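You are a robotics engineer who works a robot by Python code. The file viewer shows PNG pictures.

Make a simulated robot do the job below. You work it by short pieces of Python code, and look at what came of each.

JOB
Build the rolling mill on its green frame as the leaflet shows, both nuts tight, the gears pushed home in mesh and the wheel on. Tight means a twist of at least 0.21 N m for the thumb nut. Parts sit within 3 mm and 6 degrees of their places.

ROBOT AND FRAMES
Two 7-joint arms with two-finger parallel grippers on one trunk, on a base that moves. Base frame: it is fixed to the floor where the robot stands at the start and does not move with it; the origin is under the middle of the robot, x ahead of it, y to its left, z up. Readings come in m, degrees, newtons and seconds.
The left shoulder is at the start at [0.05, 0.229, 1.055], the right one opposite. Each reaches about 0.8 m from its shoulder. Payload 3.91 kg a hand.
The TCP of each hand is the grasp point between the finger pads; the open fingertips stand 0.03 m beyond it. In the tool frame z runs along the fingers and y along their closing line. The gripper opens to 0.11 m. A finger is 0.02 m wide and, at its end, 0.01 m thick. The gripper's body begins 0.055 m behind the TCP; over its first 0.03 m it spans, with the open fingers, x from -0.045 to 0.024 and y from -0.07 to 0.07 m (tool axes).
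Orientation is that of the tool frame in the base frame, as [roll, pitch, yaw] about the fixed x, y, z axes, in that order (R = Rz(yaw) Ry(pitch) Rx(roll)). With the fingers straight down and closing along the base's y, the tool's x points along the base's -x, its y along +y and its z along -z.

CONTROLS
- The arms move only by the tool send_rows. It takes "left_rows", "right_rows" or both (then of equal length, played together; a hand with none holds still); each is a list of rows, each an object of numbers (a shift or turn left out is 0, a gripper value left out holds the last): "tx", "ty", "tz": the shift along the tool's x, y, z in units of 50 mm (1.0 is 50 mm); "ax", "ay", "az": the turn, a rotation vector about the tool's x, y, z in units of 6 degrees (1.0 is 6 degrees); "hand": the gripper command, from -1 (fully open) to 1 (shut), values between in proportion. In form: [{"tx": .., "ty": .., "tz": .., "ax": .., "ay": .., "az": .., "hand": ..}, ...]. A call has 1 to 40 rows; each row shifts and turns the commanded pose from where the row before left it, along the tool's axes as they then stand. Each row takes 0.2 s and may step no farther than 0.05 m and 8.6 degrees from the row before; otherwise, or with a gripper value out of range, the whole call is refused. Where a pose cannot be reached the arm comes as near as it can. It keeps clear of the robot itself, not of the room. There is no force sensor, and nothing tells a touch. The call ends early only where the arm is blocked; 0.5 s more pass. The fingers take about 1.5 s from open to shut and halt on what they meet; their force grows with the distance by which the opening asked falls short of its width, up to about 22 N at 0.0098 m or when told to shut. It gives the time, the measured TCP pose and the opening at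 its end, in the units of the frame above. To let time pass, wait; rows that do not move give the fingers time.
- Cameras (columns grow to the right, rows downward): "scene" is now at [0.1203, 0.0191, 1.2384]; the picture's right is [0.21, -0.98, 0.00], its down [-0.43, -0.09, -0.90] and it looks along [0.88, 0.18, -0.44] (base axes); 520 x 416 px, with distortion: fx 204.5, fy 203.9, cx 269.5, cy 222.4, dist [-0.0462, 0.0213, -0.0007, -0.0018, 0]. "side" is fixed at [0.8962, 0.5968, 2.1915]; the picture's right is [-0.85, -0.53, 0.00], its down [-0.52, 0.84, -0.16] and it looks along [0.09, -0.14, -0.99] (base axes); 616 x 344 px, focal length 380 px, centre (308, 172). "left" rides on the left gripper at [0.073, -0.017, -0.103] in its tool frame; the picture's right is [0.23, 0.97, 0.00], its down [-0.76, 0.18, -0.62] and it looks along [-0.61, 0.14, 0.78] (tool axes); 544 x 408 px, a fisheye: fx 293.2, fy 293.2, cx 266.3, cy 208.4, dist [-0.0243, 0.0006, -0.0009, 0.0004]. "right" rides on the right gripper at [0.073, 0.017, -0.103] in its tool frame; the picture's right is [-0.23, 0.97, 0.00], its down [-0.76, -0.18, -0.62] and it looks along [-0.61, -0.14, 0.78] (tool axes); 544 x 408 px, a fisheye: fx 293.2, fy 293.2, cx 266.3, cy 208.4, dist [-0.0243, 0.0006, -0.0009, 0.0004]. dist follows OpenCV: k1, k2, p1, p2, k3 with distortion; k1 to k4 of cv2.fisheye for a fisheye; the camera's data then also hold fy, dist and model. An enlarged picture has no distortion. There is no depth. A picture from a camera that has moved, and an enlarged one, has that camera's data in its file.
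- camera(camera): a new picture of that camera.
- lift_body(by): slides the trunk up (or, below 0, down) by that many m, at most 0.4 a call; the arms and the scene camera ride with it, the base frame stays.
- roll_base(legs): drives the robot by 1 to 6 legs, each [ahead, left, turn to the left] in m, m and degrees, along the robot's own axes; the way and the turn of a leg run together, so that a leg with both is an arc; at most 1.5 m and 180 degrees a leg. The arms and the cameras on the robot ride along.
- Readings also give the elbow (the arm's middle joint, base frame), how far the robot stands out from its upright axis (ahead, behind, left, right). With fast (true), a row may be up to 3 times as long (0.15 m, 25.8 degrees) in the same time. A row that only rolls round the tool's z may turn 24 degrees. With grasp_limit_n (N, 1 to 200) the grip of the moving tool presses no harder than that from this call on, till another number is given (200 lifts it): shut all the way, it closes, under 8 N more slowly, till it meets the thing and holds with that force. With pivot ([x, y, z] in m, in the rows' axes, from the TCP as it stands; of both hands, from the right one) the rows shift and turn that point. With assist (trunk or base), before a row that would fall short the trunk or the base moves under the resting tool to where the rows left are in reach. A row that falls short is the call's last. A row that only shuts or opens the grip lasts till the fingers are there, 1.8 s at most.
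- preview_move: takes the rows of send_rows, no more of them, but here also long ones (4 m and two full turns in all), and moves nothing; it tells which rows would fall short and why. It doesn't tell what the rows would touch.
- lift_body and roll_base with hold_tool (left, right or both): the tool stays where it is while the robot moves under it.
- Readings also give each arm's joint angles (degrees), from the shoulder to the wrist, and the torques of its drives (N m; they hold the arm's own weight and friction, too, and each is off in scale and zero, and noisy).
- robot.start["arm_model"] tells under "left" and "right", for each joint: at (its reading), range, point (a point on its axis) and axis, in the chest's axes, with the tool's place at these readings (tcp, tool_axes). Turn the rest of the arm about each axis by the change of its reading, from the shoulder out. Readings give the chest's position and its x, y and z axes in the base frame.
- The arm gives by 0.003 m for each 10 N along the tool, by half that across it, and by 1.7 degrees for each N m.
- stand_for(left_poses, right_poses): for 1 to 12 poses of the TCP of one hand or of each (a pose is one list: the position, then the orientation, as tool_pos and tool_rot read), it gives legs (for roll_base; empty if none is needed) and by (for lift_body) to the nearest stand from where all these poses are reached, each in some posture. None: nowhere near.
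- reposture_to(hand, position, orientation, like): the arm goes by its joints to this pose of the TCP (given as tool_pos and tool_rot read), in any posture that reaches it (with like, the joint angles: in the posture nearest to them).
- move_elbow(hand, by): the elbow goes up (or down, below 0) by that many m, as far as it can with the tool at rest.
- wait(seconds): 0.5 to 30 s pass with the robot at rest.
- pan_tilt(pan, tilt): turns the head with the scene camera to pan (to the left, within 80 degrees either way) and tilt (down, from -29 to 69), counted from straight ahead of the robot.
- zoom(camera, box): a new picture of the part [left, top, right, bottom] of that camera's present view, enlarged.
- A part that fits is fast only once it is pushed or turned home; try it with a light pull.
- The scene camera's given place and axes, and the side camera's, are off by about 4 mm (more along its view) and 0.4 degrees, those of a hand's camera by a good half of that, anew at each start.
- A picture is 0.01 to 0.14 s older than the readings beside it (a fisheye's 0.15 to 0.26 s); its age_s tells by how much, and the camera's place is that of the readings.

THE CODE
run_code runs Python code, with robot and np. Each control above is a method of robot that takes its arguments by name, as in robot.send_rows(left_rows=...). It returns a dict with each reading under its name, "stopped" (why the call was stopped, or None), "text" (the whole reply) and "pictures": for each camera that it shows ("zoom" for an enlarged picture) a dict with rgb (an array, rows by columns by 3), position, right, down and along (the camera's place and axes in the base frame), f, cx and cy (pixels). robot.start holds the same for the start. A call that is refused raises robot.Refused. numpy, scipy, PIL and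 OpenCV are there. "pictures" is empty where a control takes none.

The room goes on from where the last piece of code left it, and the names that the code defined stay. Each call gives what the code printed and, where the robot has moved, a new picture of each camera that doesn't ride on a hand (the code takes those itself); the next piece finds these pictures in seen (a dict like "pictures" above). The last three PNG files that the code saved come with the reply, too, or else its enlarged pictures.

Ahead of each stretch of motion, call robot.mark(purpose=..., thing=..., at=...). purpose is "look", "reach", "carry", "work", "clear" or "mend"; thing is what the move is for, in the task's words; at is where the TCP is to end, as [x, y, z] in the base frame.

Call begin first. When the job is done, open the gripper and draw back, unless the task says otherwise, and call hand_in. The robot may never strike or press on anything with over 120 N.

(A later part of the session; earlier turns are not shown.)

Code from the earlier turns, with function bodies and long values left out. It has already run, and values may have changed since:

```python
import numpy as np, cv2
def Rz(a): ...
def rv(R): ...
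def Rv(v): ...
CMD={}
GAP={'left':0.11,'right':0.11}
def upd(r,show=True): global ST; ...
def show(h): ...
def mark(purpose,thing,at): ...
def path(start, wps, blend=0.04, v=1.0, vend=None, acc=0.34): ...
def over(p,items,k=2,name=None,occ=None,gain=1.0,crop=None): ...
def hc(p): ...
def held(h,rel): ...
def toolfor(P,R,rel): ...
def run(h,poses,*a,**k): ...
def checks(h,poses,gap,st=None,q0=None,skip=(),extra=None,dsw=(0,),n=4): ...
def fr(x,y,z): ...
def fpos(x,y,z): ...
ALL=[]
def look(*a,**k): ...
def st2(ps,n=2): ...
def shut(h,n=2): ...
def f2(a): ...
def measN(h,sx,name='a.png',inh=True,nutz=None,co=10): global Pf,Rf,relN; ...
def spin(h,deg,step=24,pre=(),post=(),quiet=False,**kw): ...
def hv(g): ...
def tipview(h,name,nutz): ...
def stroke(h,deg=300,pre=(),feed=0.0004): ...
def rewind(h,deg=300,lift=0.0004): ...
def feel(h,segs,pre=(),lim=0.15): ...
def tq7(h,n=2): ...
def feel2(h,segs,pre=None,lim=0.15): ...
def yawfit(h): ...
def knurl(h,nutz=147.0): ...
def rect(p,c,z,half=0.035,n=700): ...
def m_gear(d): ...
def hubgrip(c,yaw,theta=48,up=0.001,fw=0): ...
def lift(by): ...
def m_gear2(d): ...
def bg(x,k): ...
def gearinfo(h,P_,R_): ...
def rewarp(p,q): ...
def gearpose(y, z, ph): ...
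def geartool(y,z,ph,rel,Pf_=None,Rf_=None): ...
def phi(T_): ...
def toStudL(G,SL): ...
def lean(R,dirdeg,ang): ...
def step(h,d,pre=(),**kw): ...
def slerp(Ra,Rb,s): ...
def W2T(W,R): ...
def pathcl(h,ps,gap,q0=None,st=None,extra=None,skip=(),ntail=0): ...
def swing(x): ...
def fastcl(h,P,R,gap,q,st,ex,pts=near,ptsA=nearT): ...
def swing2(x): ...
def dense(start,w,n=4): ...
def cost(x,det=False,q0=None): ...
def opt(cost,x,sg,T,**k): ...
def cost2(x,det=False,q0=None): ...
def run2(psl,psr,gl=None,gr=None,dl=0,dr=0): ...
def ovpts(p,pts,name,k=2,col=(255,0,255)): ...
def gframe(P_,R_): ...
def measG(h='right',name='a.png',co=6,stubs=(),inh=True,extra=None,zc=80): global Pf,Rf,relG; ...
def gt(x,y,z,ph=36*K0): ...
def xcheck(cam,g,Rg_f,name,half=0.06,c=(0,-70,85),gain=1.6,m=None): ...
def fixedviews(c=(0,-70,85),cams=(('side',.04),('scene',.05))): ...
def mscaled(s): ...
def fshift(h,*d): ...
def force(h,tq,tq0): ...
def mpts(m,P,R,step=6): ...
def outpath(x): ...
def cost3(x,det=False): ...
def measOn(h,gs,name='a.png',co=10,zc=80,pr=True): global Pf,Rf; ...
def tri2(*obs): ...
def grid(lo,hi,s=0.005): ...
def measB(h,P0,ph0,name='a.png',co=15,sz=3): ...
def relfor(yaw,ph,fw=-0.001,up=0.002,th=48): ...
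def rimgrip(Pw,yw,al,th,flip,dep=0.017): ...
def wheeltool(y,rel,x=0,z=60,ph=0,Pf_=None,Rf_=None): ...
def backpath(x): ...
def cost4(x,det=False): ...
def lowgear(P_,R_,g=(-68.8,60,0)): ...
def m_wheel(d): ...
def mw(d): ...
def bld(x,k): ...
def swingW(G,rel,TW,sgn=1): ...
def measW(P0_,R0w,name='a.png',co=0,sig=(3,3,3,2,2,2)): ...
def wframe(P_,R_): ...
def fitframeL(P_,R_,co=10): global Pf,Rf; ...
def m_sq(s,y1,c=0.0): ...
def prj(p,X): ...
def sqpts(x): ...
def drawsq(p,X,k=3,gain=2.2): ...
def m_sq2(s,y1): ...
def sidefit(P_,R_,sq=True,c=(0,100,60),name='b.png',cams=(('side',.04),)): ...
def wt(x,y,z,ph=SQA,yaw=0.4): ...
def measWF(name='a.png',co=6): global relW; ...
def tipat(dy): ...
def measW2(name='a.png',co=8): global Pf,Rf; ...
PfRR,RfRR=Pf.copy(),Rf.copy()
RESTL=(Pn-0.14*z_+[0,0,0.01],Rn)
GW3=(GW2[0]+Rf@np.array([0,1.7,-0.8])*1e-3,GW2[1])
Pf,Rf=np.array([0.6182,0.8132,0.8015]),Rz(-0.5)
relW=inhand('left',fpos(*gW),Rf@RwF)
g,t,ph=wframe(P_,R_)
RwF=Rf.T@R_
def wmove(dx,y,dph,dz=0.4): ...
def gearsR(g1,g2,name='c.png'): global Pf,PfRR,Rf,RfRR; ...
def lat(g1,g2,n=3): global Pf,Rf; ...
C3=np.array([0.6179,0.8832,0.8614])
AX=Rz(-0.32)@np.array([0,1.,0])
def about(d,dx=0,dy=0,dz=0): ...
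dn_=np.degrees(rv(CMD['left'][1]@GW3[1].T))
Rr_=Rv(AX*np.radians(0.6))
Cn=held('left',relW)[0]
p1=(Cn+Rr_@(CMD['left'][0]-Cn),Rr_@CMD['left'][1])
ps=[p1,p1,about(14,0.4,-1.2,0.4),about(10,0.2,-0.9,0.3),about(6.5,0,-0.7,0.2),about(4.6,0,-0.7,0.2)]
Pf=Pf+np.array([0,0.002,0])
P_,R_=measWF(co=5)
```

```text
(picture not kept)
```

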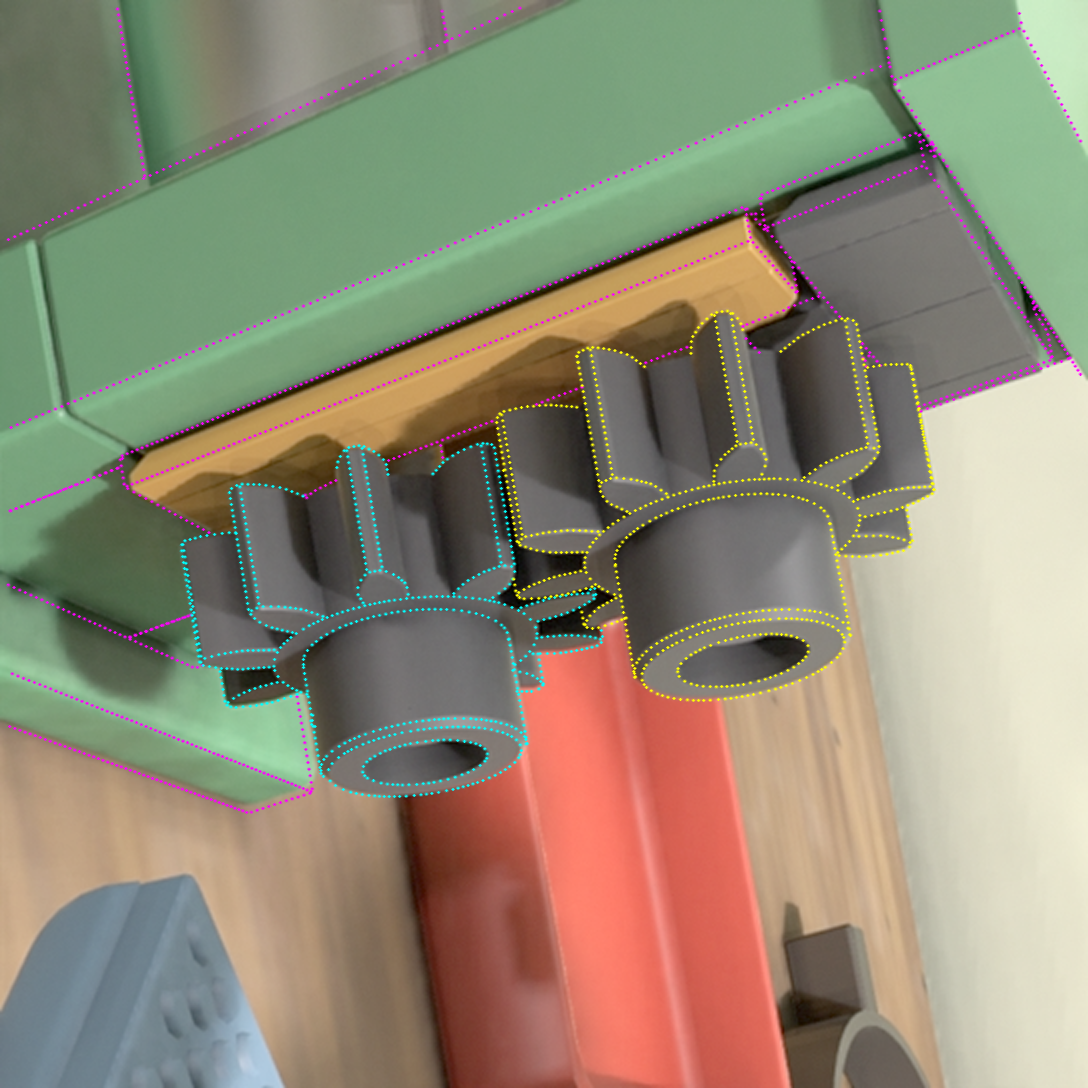

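```python
mark('clear','wheel',RESTL[0])
r=robot.send_rows(left_rows=[{'hand':-1.0},{'tx':0.0},{'tx':0.0},{'tx':0.0}]); upd(r,False); GAP['left']=0.11; show('left')
P_,R_=measWF(co=0); lat(-4,24,n=2); sidefit(P_,R_,sq=False,c=(0,60,60),name='b.png',cams=(('side',.055),))
p=hc(look('left',P_+R_@[0,0,.025],0.012)); over(p,[],2,'a.png',gain=2.0)
```

```text
left P [0.6232 0.9142 0.8688] yaw,tilt,roll [110.7 -59.6  23.6] gap 0.1100 q [ 48.9  31.6 -98.6  92.2 128.7 -14.3 107.7] sw 84 | meas-cmd mm [ 3.1  0.4 -0.8] deg [0.11 0.07 0.61]
   torq [10.52, -0.12, 4.84, 3.7, 0.16, 0.09, 0.0]
fit [-0.34 -0.03 -0.2  -0.07 -0.3  -0.04] 
 sd [0.09 0.09 0.17 0.09 0.26 0.1 ] ['n506 med0.31']
wheel [0.6175 0.8824 0.8613] [ -7.36  85.14 -97.  ]  rim centre in hand [-1.69  0.58 15.42] axis in hand [-0.481  0.001 -0.877]
slip [-0.34 -0.03 -0.2 ] [-0.06 -0.3  -0.04]
fit [-0.3  -0.03 -0.22  0.01 -0.02 -0.01] 
 sd [0.07 0.12 0.08 0.06 0.04 0.04] ['n441 med0.54', 'n559 med0.49']
frame [0.618  0.8138 0.803 ] [-0.99  0.06 -0.42]  wheel in frame (array([-1.77, 68.18, 58.78]), array([-0.6 , -0.17]), np.float64(-4.89))
  gear 60 n [0.46 0.89] lateral [0.26 0.31] x 0.61 y -71.05 phase -4.28
  gear 100 n [0.32 0.95] lateral [-0.22 -0.2 ] x 0.70 y -71.07 phase 25.03
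side n [ 1.   -0.    0.01] wheel shift [0.2  0.27 0.04] -> (array([-1.57, 68.45, 58.78]), array([-0.55, -0.17]), np.float64(-4.89)) n.c -1.58
at 482 s; pictures: scene, side, z.png, b.png, a.png
```

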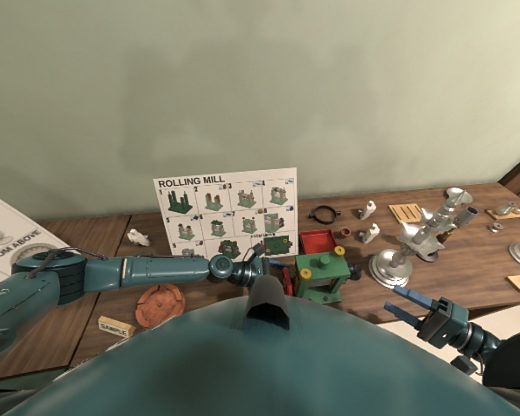

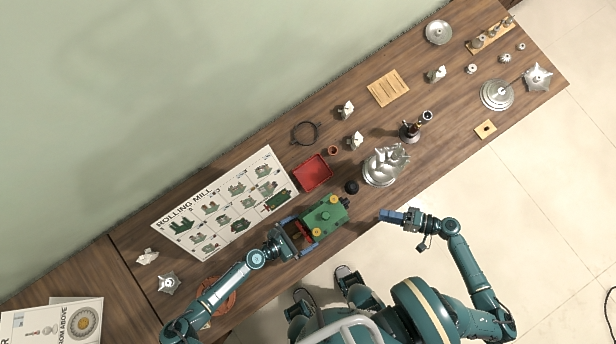

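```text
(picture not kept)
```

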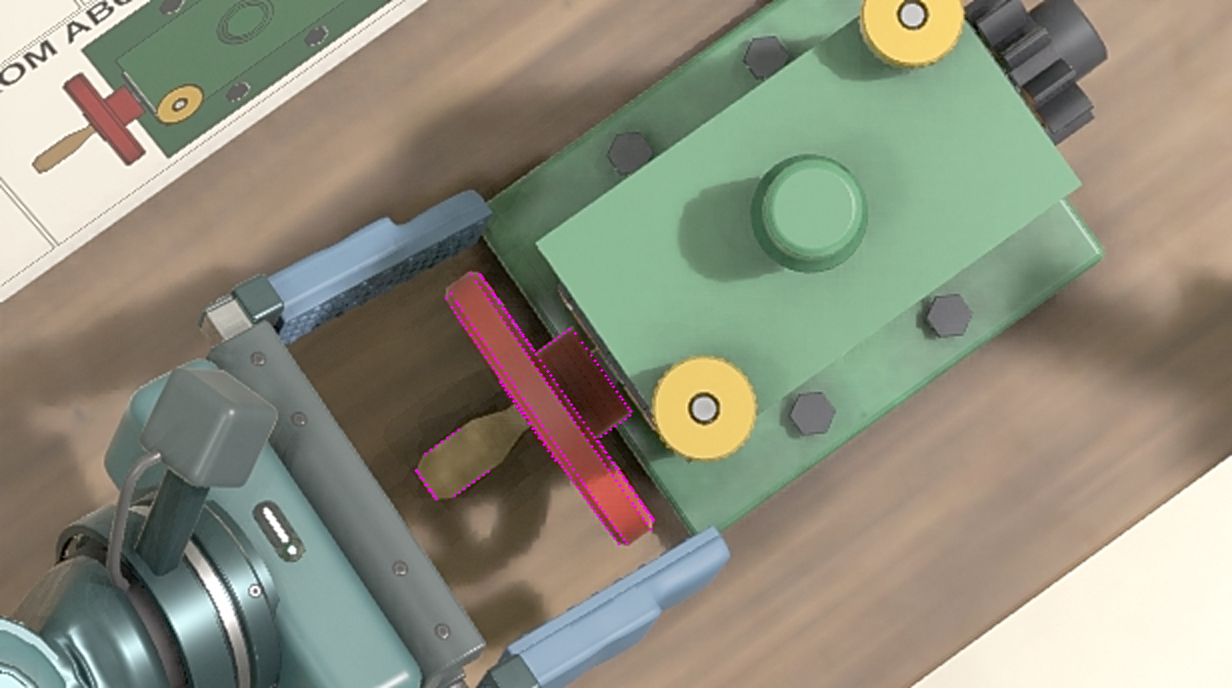

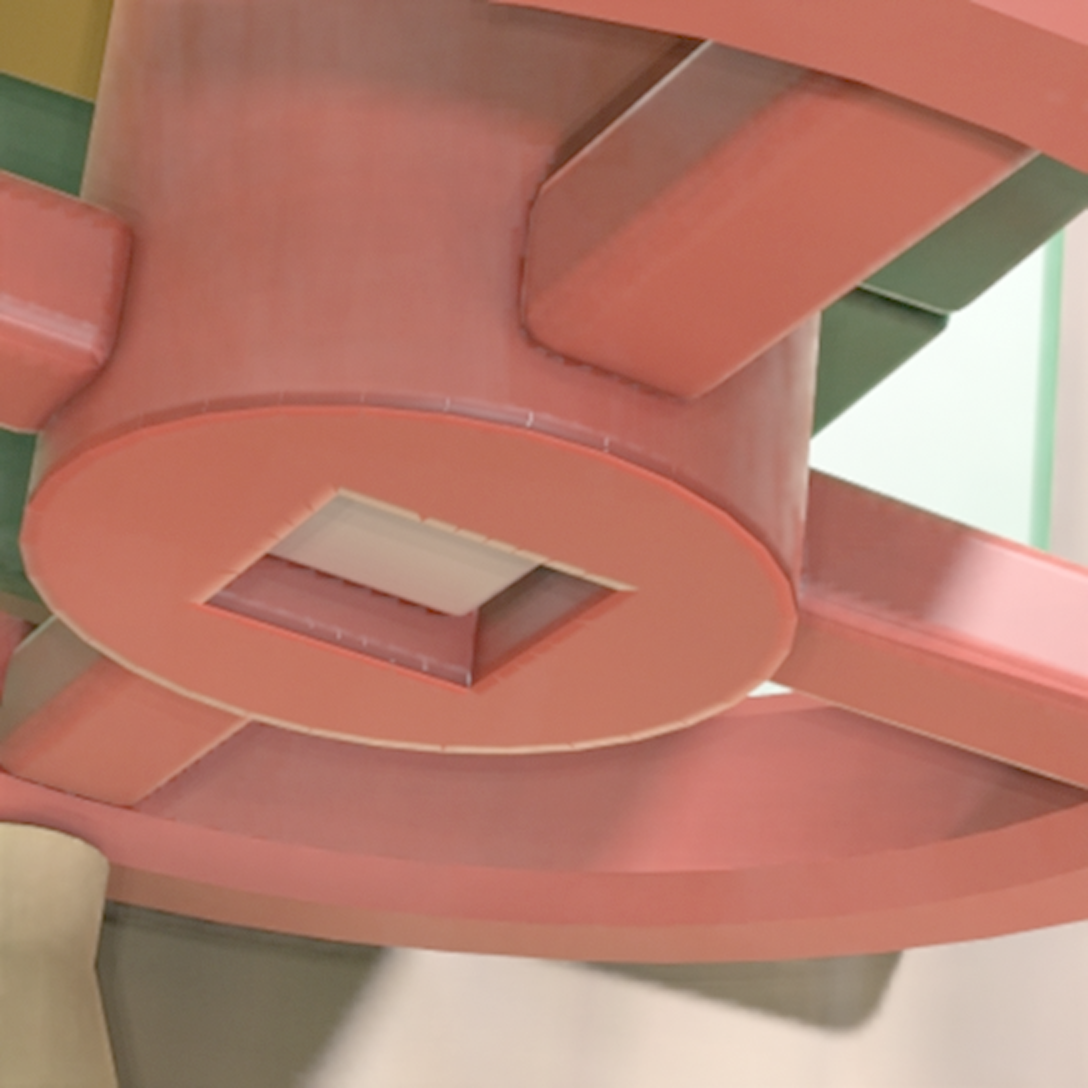

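```python
Pn,Rn=CMD['left']; z_=Rn[:,2]; gW=wframe(P_,R_)[0]; RwF=Rf.T@R_
RESTL=(Pn-0.15*z_+[0,0,0.01],Rn); pso=path((Pn,Rn),[(Pn-0.05*z_,Rn),RESTL],blend=0.02,v=0.6)
checks('left',pso,.11,n=4); mark('clear','wheel',RESTL[0]); r=run('left',st2(pso))
P_,R_=measW2(co=10); sidefit(P_,R_,sq=False,c=(0,60,60),name='b.png',cams=(('side',.055),('scene',.06))); lat(-4,25,n=1)
p=hc(look('left',fpos(0,50,105),0.085)); over(p,[],2,'a.png',gain=1.4)
p=hc(look('right',fr(0,-30,105),0.095)); over(p,[],2,'b.png',gain=1.4)
p=look('scene',fr(0,10,90),0.1); over(p,[],2,'c.png',gain=1.2)
```

```text
rows 8 sw [84 86 88 90 92 93 94 95 95] margin 30 err 0.0000 qend [ 52  58 -92 110 134 -27 104]
   dsw 0 f-@0/wheel 9, f-@0/frame 22, f-@0/bushes 30, f-@0/table 38
t 483.6 stand [ 0.2807  1.0025  1.2816 -7.5   ]
left P [0.6391 1.0491 0.9471] yaw,tilt,roll [110.7 -59.6  23.6] gap 0.1100 q [ 51.7  58.3 -91.8 109.7 133.6 -26.9 103.8] sw 95 | meas-cmd mm [ 3.4  3.3 -1.8] deg [0.11 0.07 0.61]
   torq [9.79, 2.9, 5.03, 2.91, 0.43, 0.02, 0.0]
fit [-0.18 -1.8  -1.16  0.08 -0.07 -0.11] 
 sd [0.07 0.17 0.19 0.09 0.12 0.09] ['n773 med0.36']
frame [0.618  0.8139 0.8057] [-0.92  0.23 -0.54] wheel (array([-1.91, 66.38, 57.6 ]), array([-0.48, -0.1 ]), np.float64(-4.96))  tip in wheel [-80.3 -22.5 133.6]
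side n [ 1.   -0.    0.01] wheel shift [ 0.32  2.23 -0.16] -> (array([-1.59, 68.61, 57.6 ]), array([-0.64, -0.1 ]), np.float64(-4.96)) n.c -1.61
scene n [ 0.92 -0.    0.38] wheel shift [1.9  2.86 0.02] -> (array([-0.16, 69.24, 58.33]), array([-0.46, -0.09]), np.float64(-4.96)) n.c -0.79
  gear 60 n [0.46 0.89] lateral [0.28] x 0.63 y -71.03 phase -4.27
  gear 100 n [0.32 0.95] lateral [-0.24] x 0.74 y -71.05 phase 25.00
at 484 s; pictures: scene, side, a.png, b.png, c.png
```

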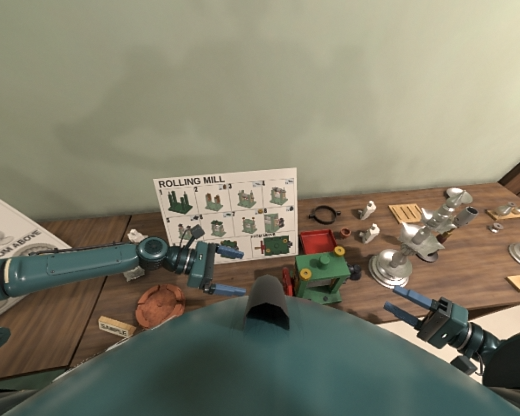

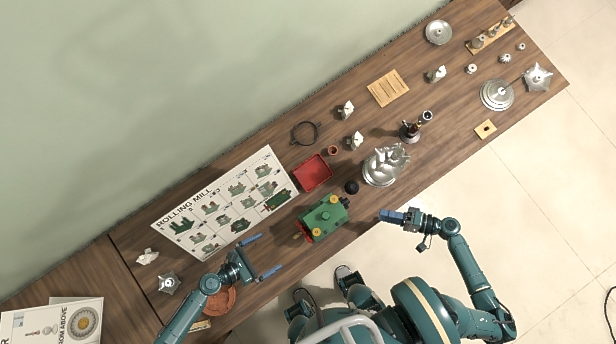

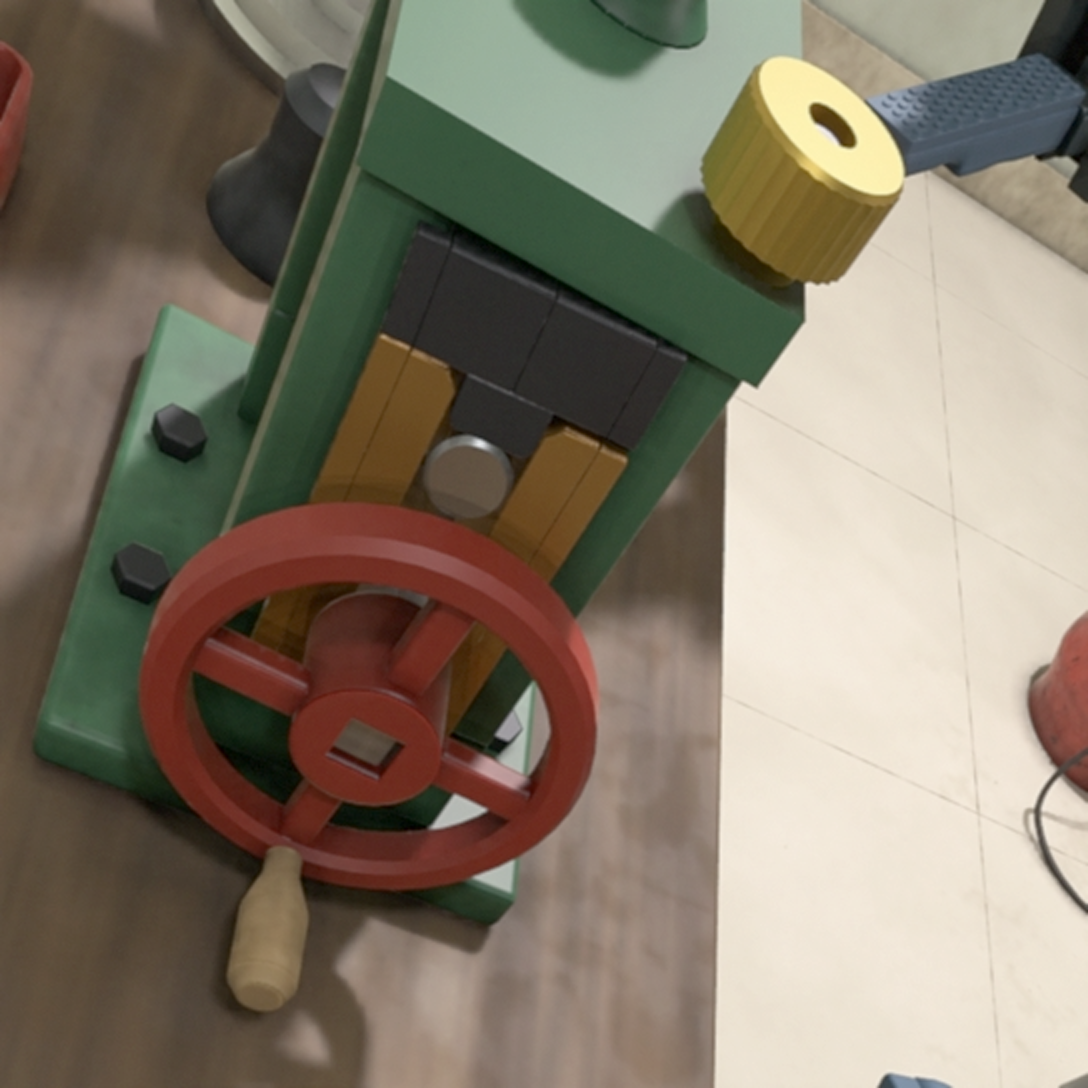

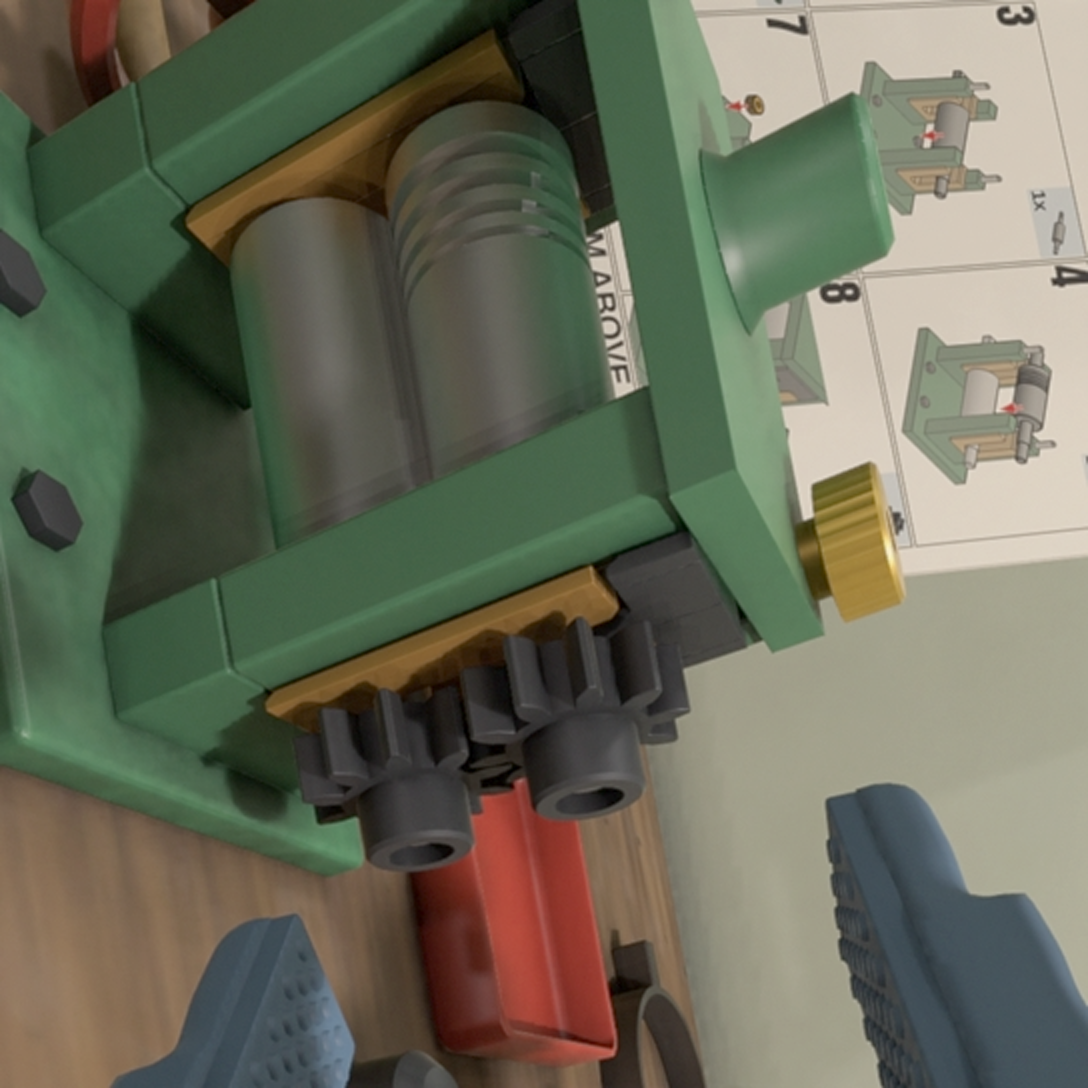

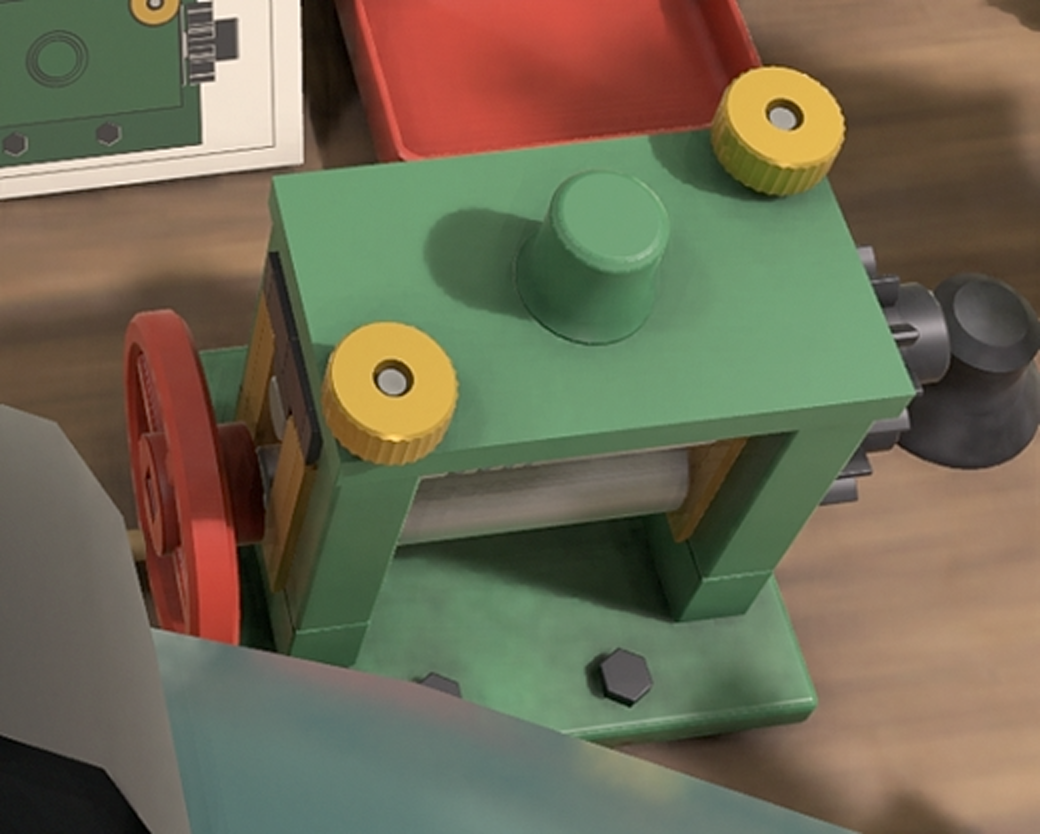

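```python
from PIL import Image
r_sc = robot.camera(camera="scene")
r_sd = robot.camera(camera="side")
r_l = robot.camera(camera="left")
r_r = robot.camera(camera="right")
print(r_sc["text"][:1500])
def _pic(r,name): 
    return r["pictures"][name]["rgb"]
a=Image.fromarray(_pic(r_sc,"scene")); b=Image.fromarray(_pic(r_sd,"side")); c=Image.fromarray(_pic(r_l,"left")); d=Image.fromarray(_pic(r_r,"right"))
W=Image.new("RGB",(1200,840),(0,0,0))
W.paste(a,(0,0)); W.paste(b,(560,0)); W.paste(c,(0,424)); W.paste(d,(560,424))
W.save("final_overview.png")
```

```text
taken
at 484 s; pictures: final_overview.png
```

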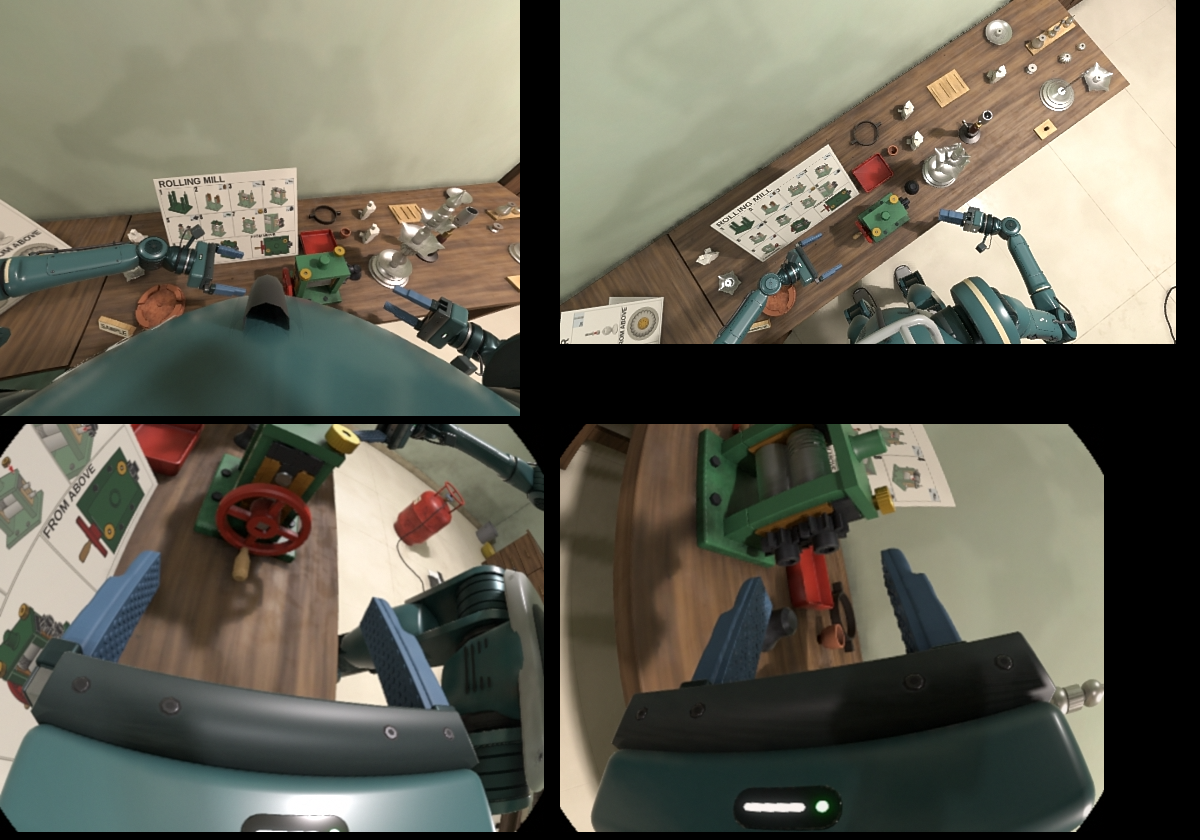

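```python
z1=robot.zoom(camera="scene",box=[270,235,370,315])["pictures"]["zoom"]["rgb"]
z2=robot.zoom(camera="left",box=[180,0,380,170])["pictures"]["zoom"]["rgb"]
z3=robot.zoom(camera="right",box=[130,0,350,165])["pictures"]["zoom"]["rgb"]
z4=robot.zoom(camera="side",box=[280,180,370,255])["pictures"]["zoom"]["rgb"]
W=Image.new("RGB",(1400,1100),(0,0,0))
for im,p in zip([z1,z2,z3,z4],[(0,0),(700,0),(0,550),(700,550)]):
    I=Image.fromarray(im); I.thumbnail((700,550)); 
    s=min(700/I.width,550/I.height); I=I.resize((int(I.width*s),int(I.height*s)),Image.LANCZOS)
    W.paste(I,p)
W.save("final_zoom.png")
z5=robot.zoom(camera="scene",box=[148,160,304,270])["pictures"]["zoom"]["rgb"]
I=Image.fromarray(z5); I=I.resize((I.width*2,I.height*2),Image.LANCZOS); I.save("final_leaflet.png")
```

```text
at 484 s; pictures: final_zoom.png, final_leaflet.png
```

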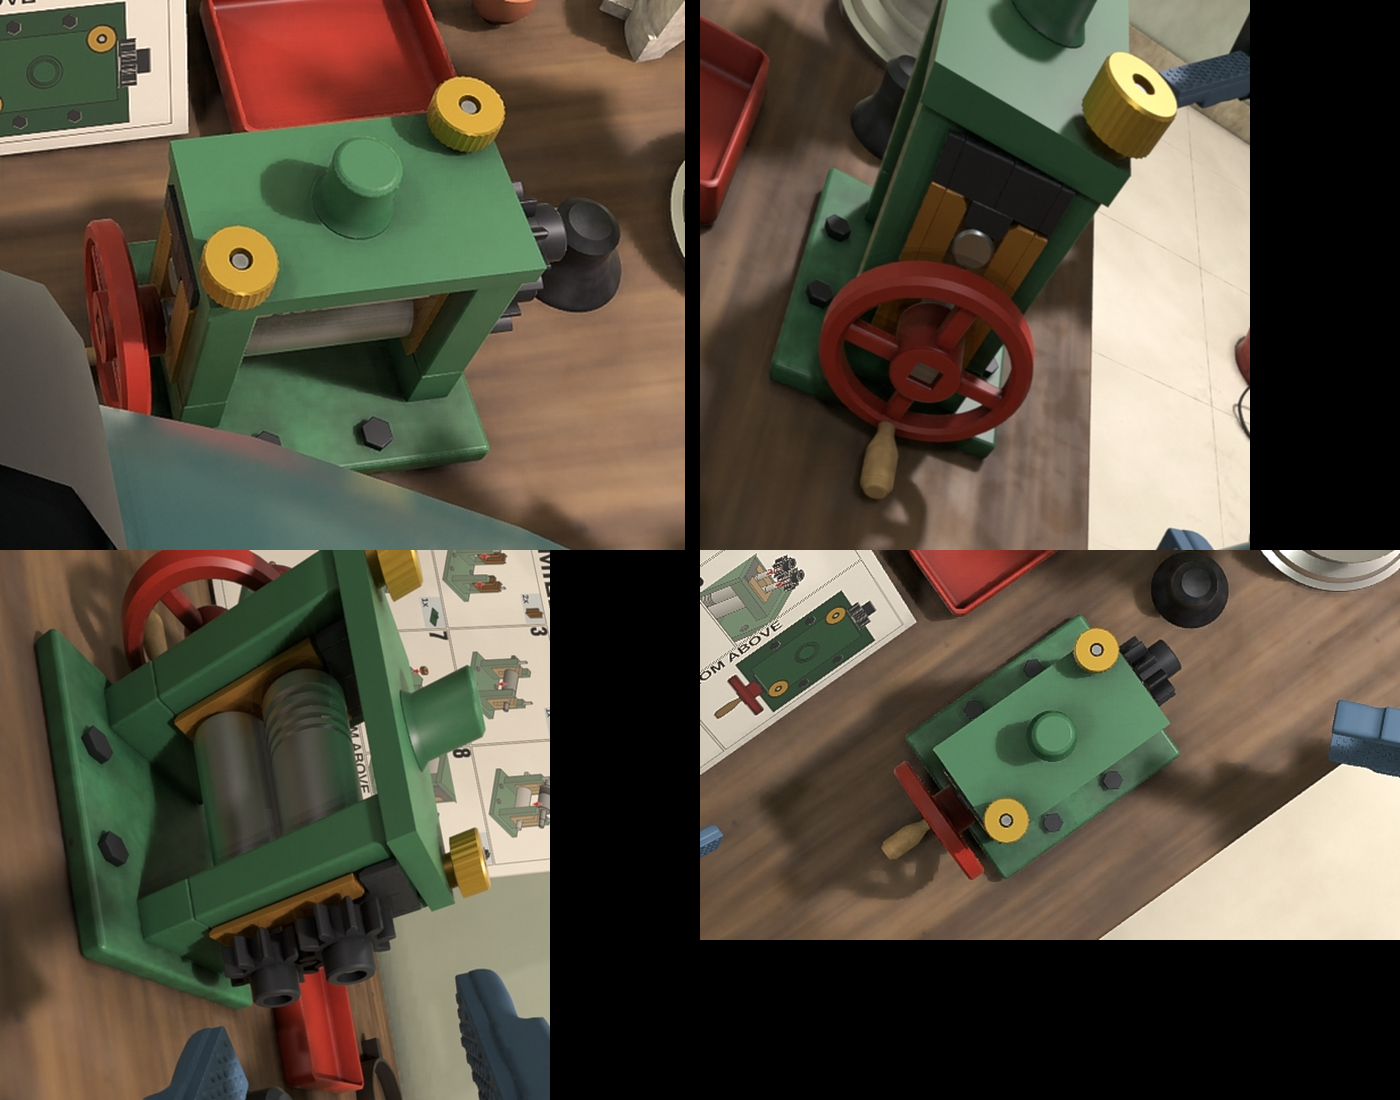

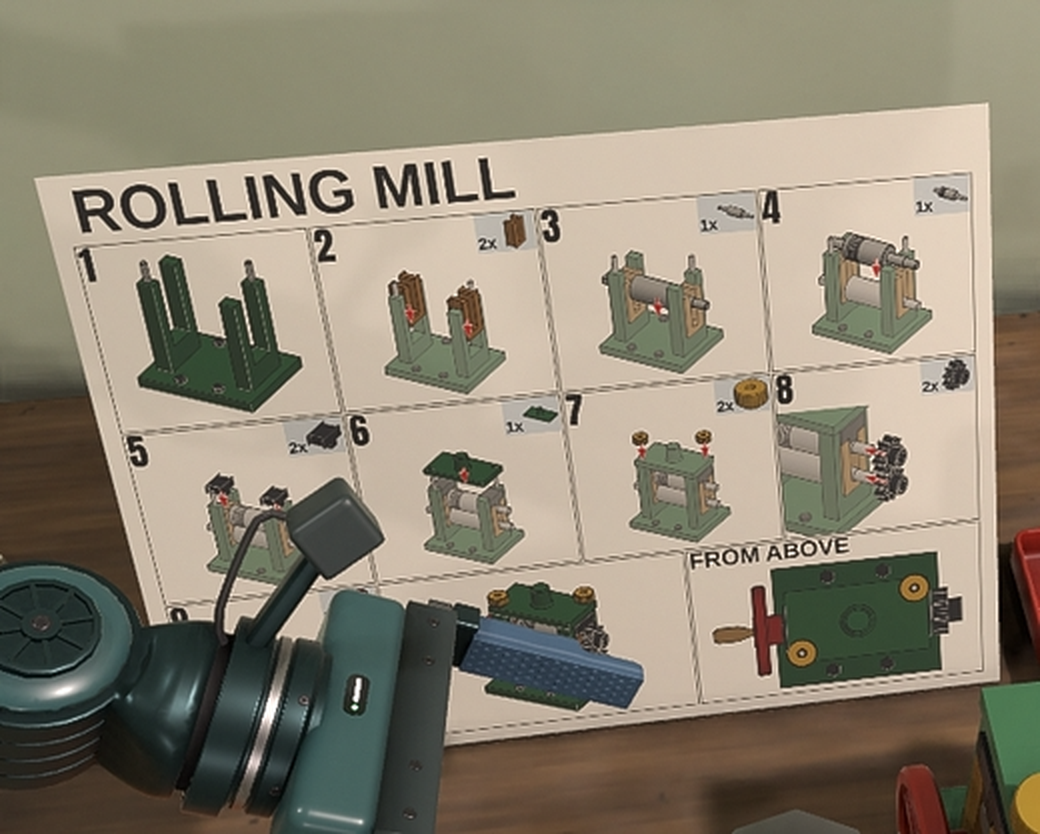

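```python
z1=robot.zoom(camera="right",box=[290,40,360,110])["pictures"]["zoom"]["rgb"]
z2=robot.zoom(camera="left",box=[300,0,380,60])["pictures"]["zoom"]["rgb"]
z3=robot.zoom(camera="left",box=[230,10,330,90])["pictures"]["zoom"]["rgb"]
z4=robot.zoom(camera="right",box=[190,60,310,150])["pictures"]["zoom"]["rgb"]
W=Image.new("RGB",(1400,1100),(0,0,0))
for im,p in zip([z1,z2,z3,z4],[(0,0),(700,0),(0,550),(700,550)]):
    I=Image.fromarray(im)
    s=min(700/I.width,550/I.height); I=I.resize((int(I.width*s),int(I.height*s)),Image.LANCZOS)
    W.paste(I,p)
W.save("final_zoom2.png")
```

```text
at 484 s; pictures: final_zoom2.png
```

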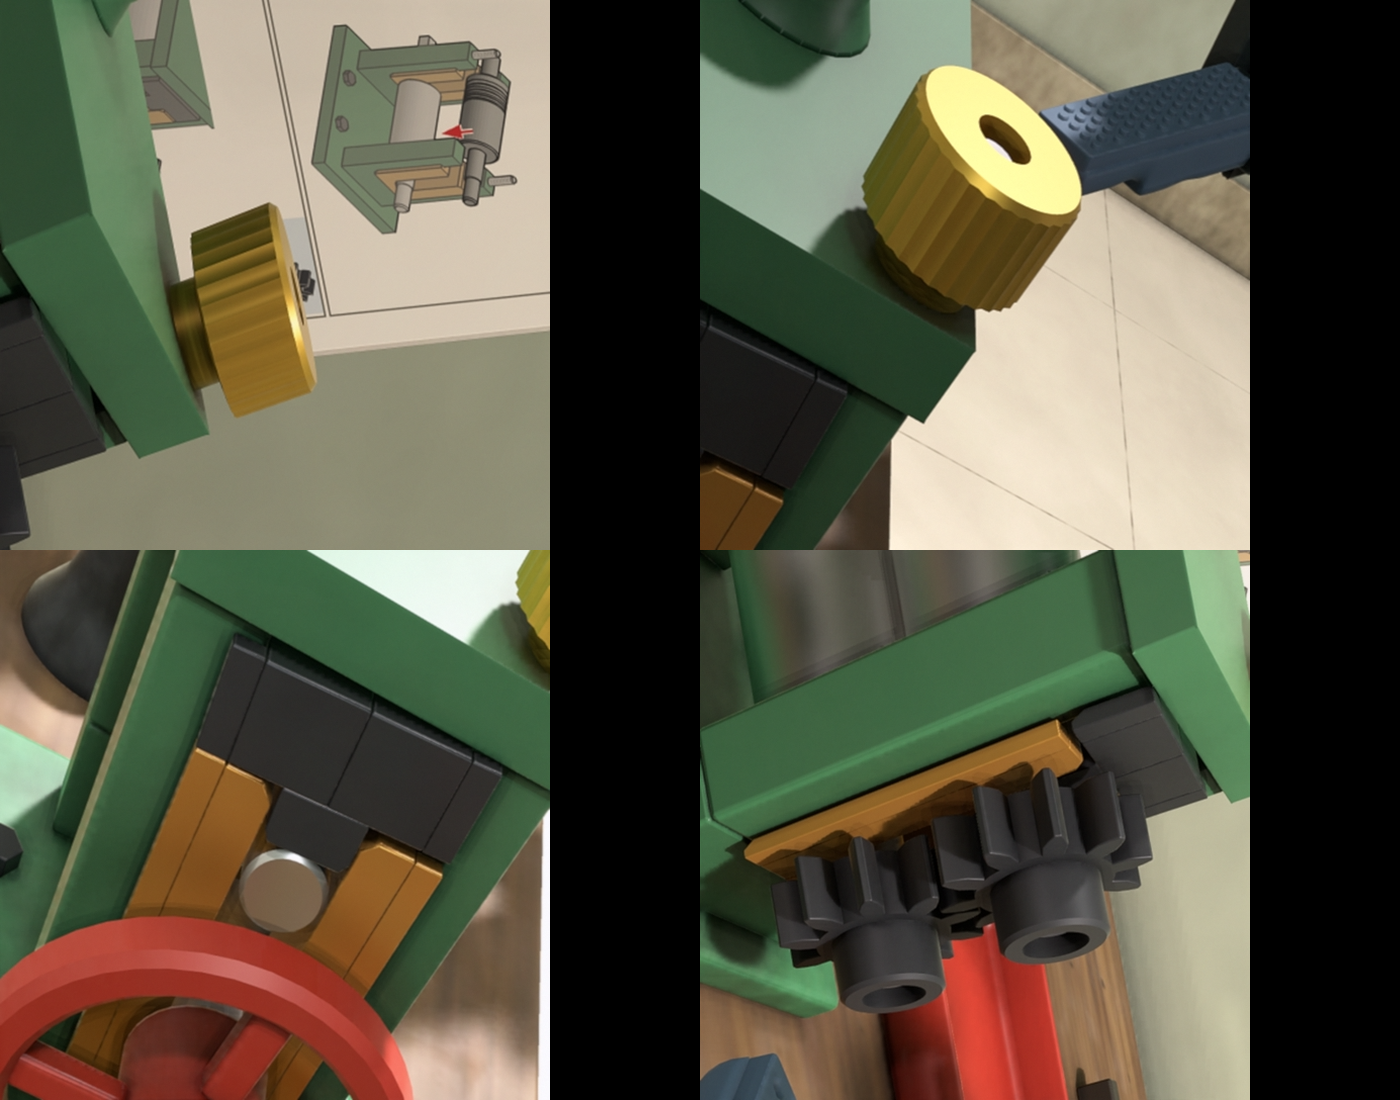

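Request:
hand_in()

```text
Handed in.
```

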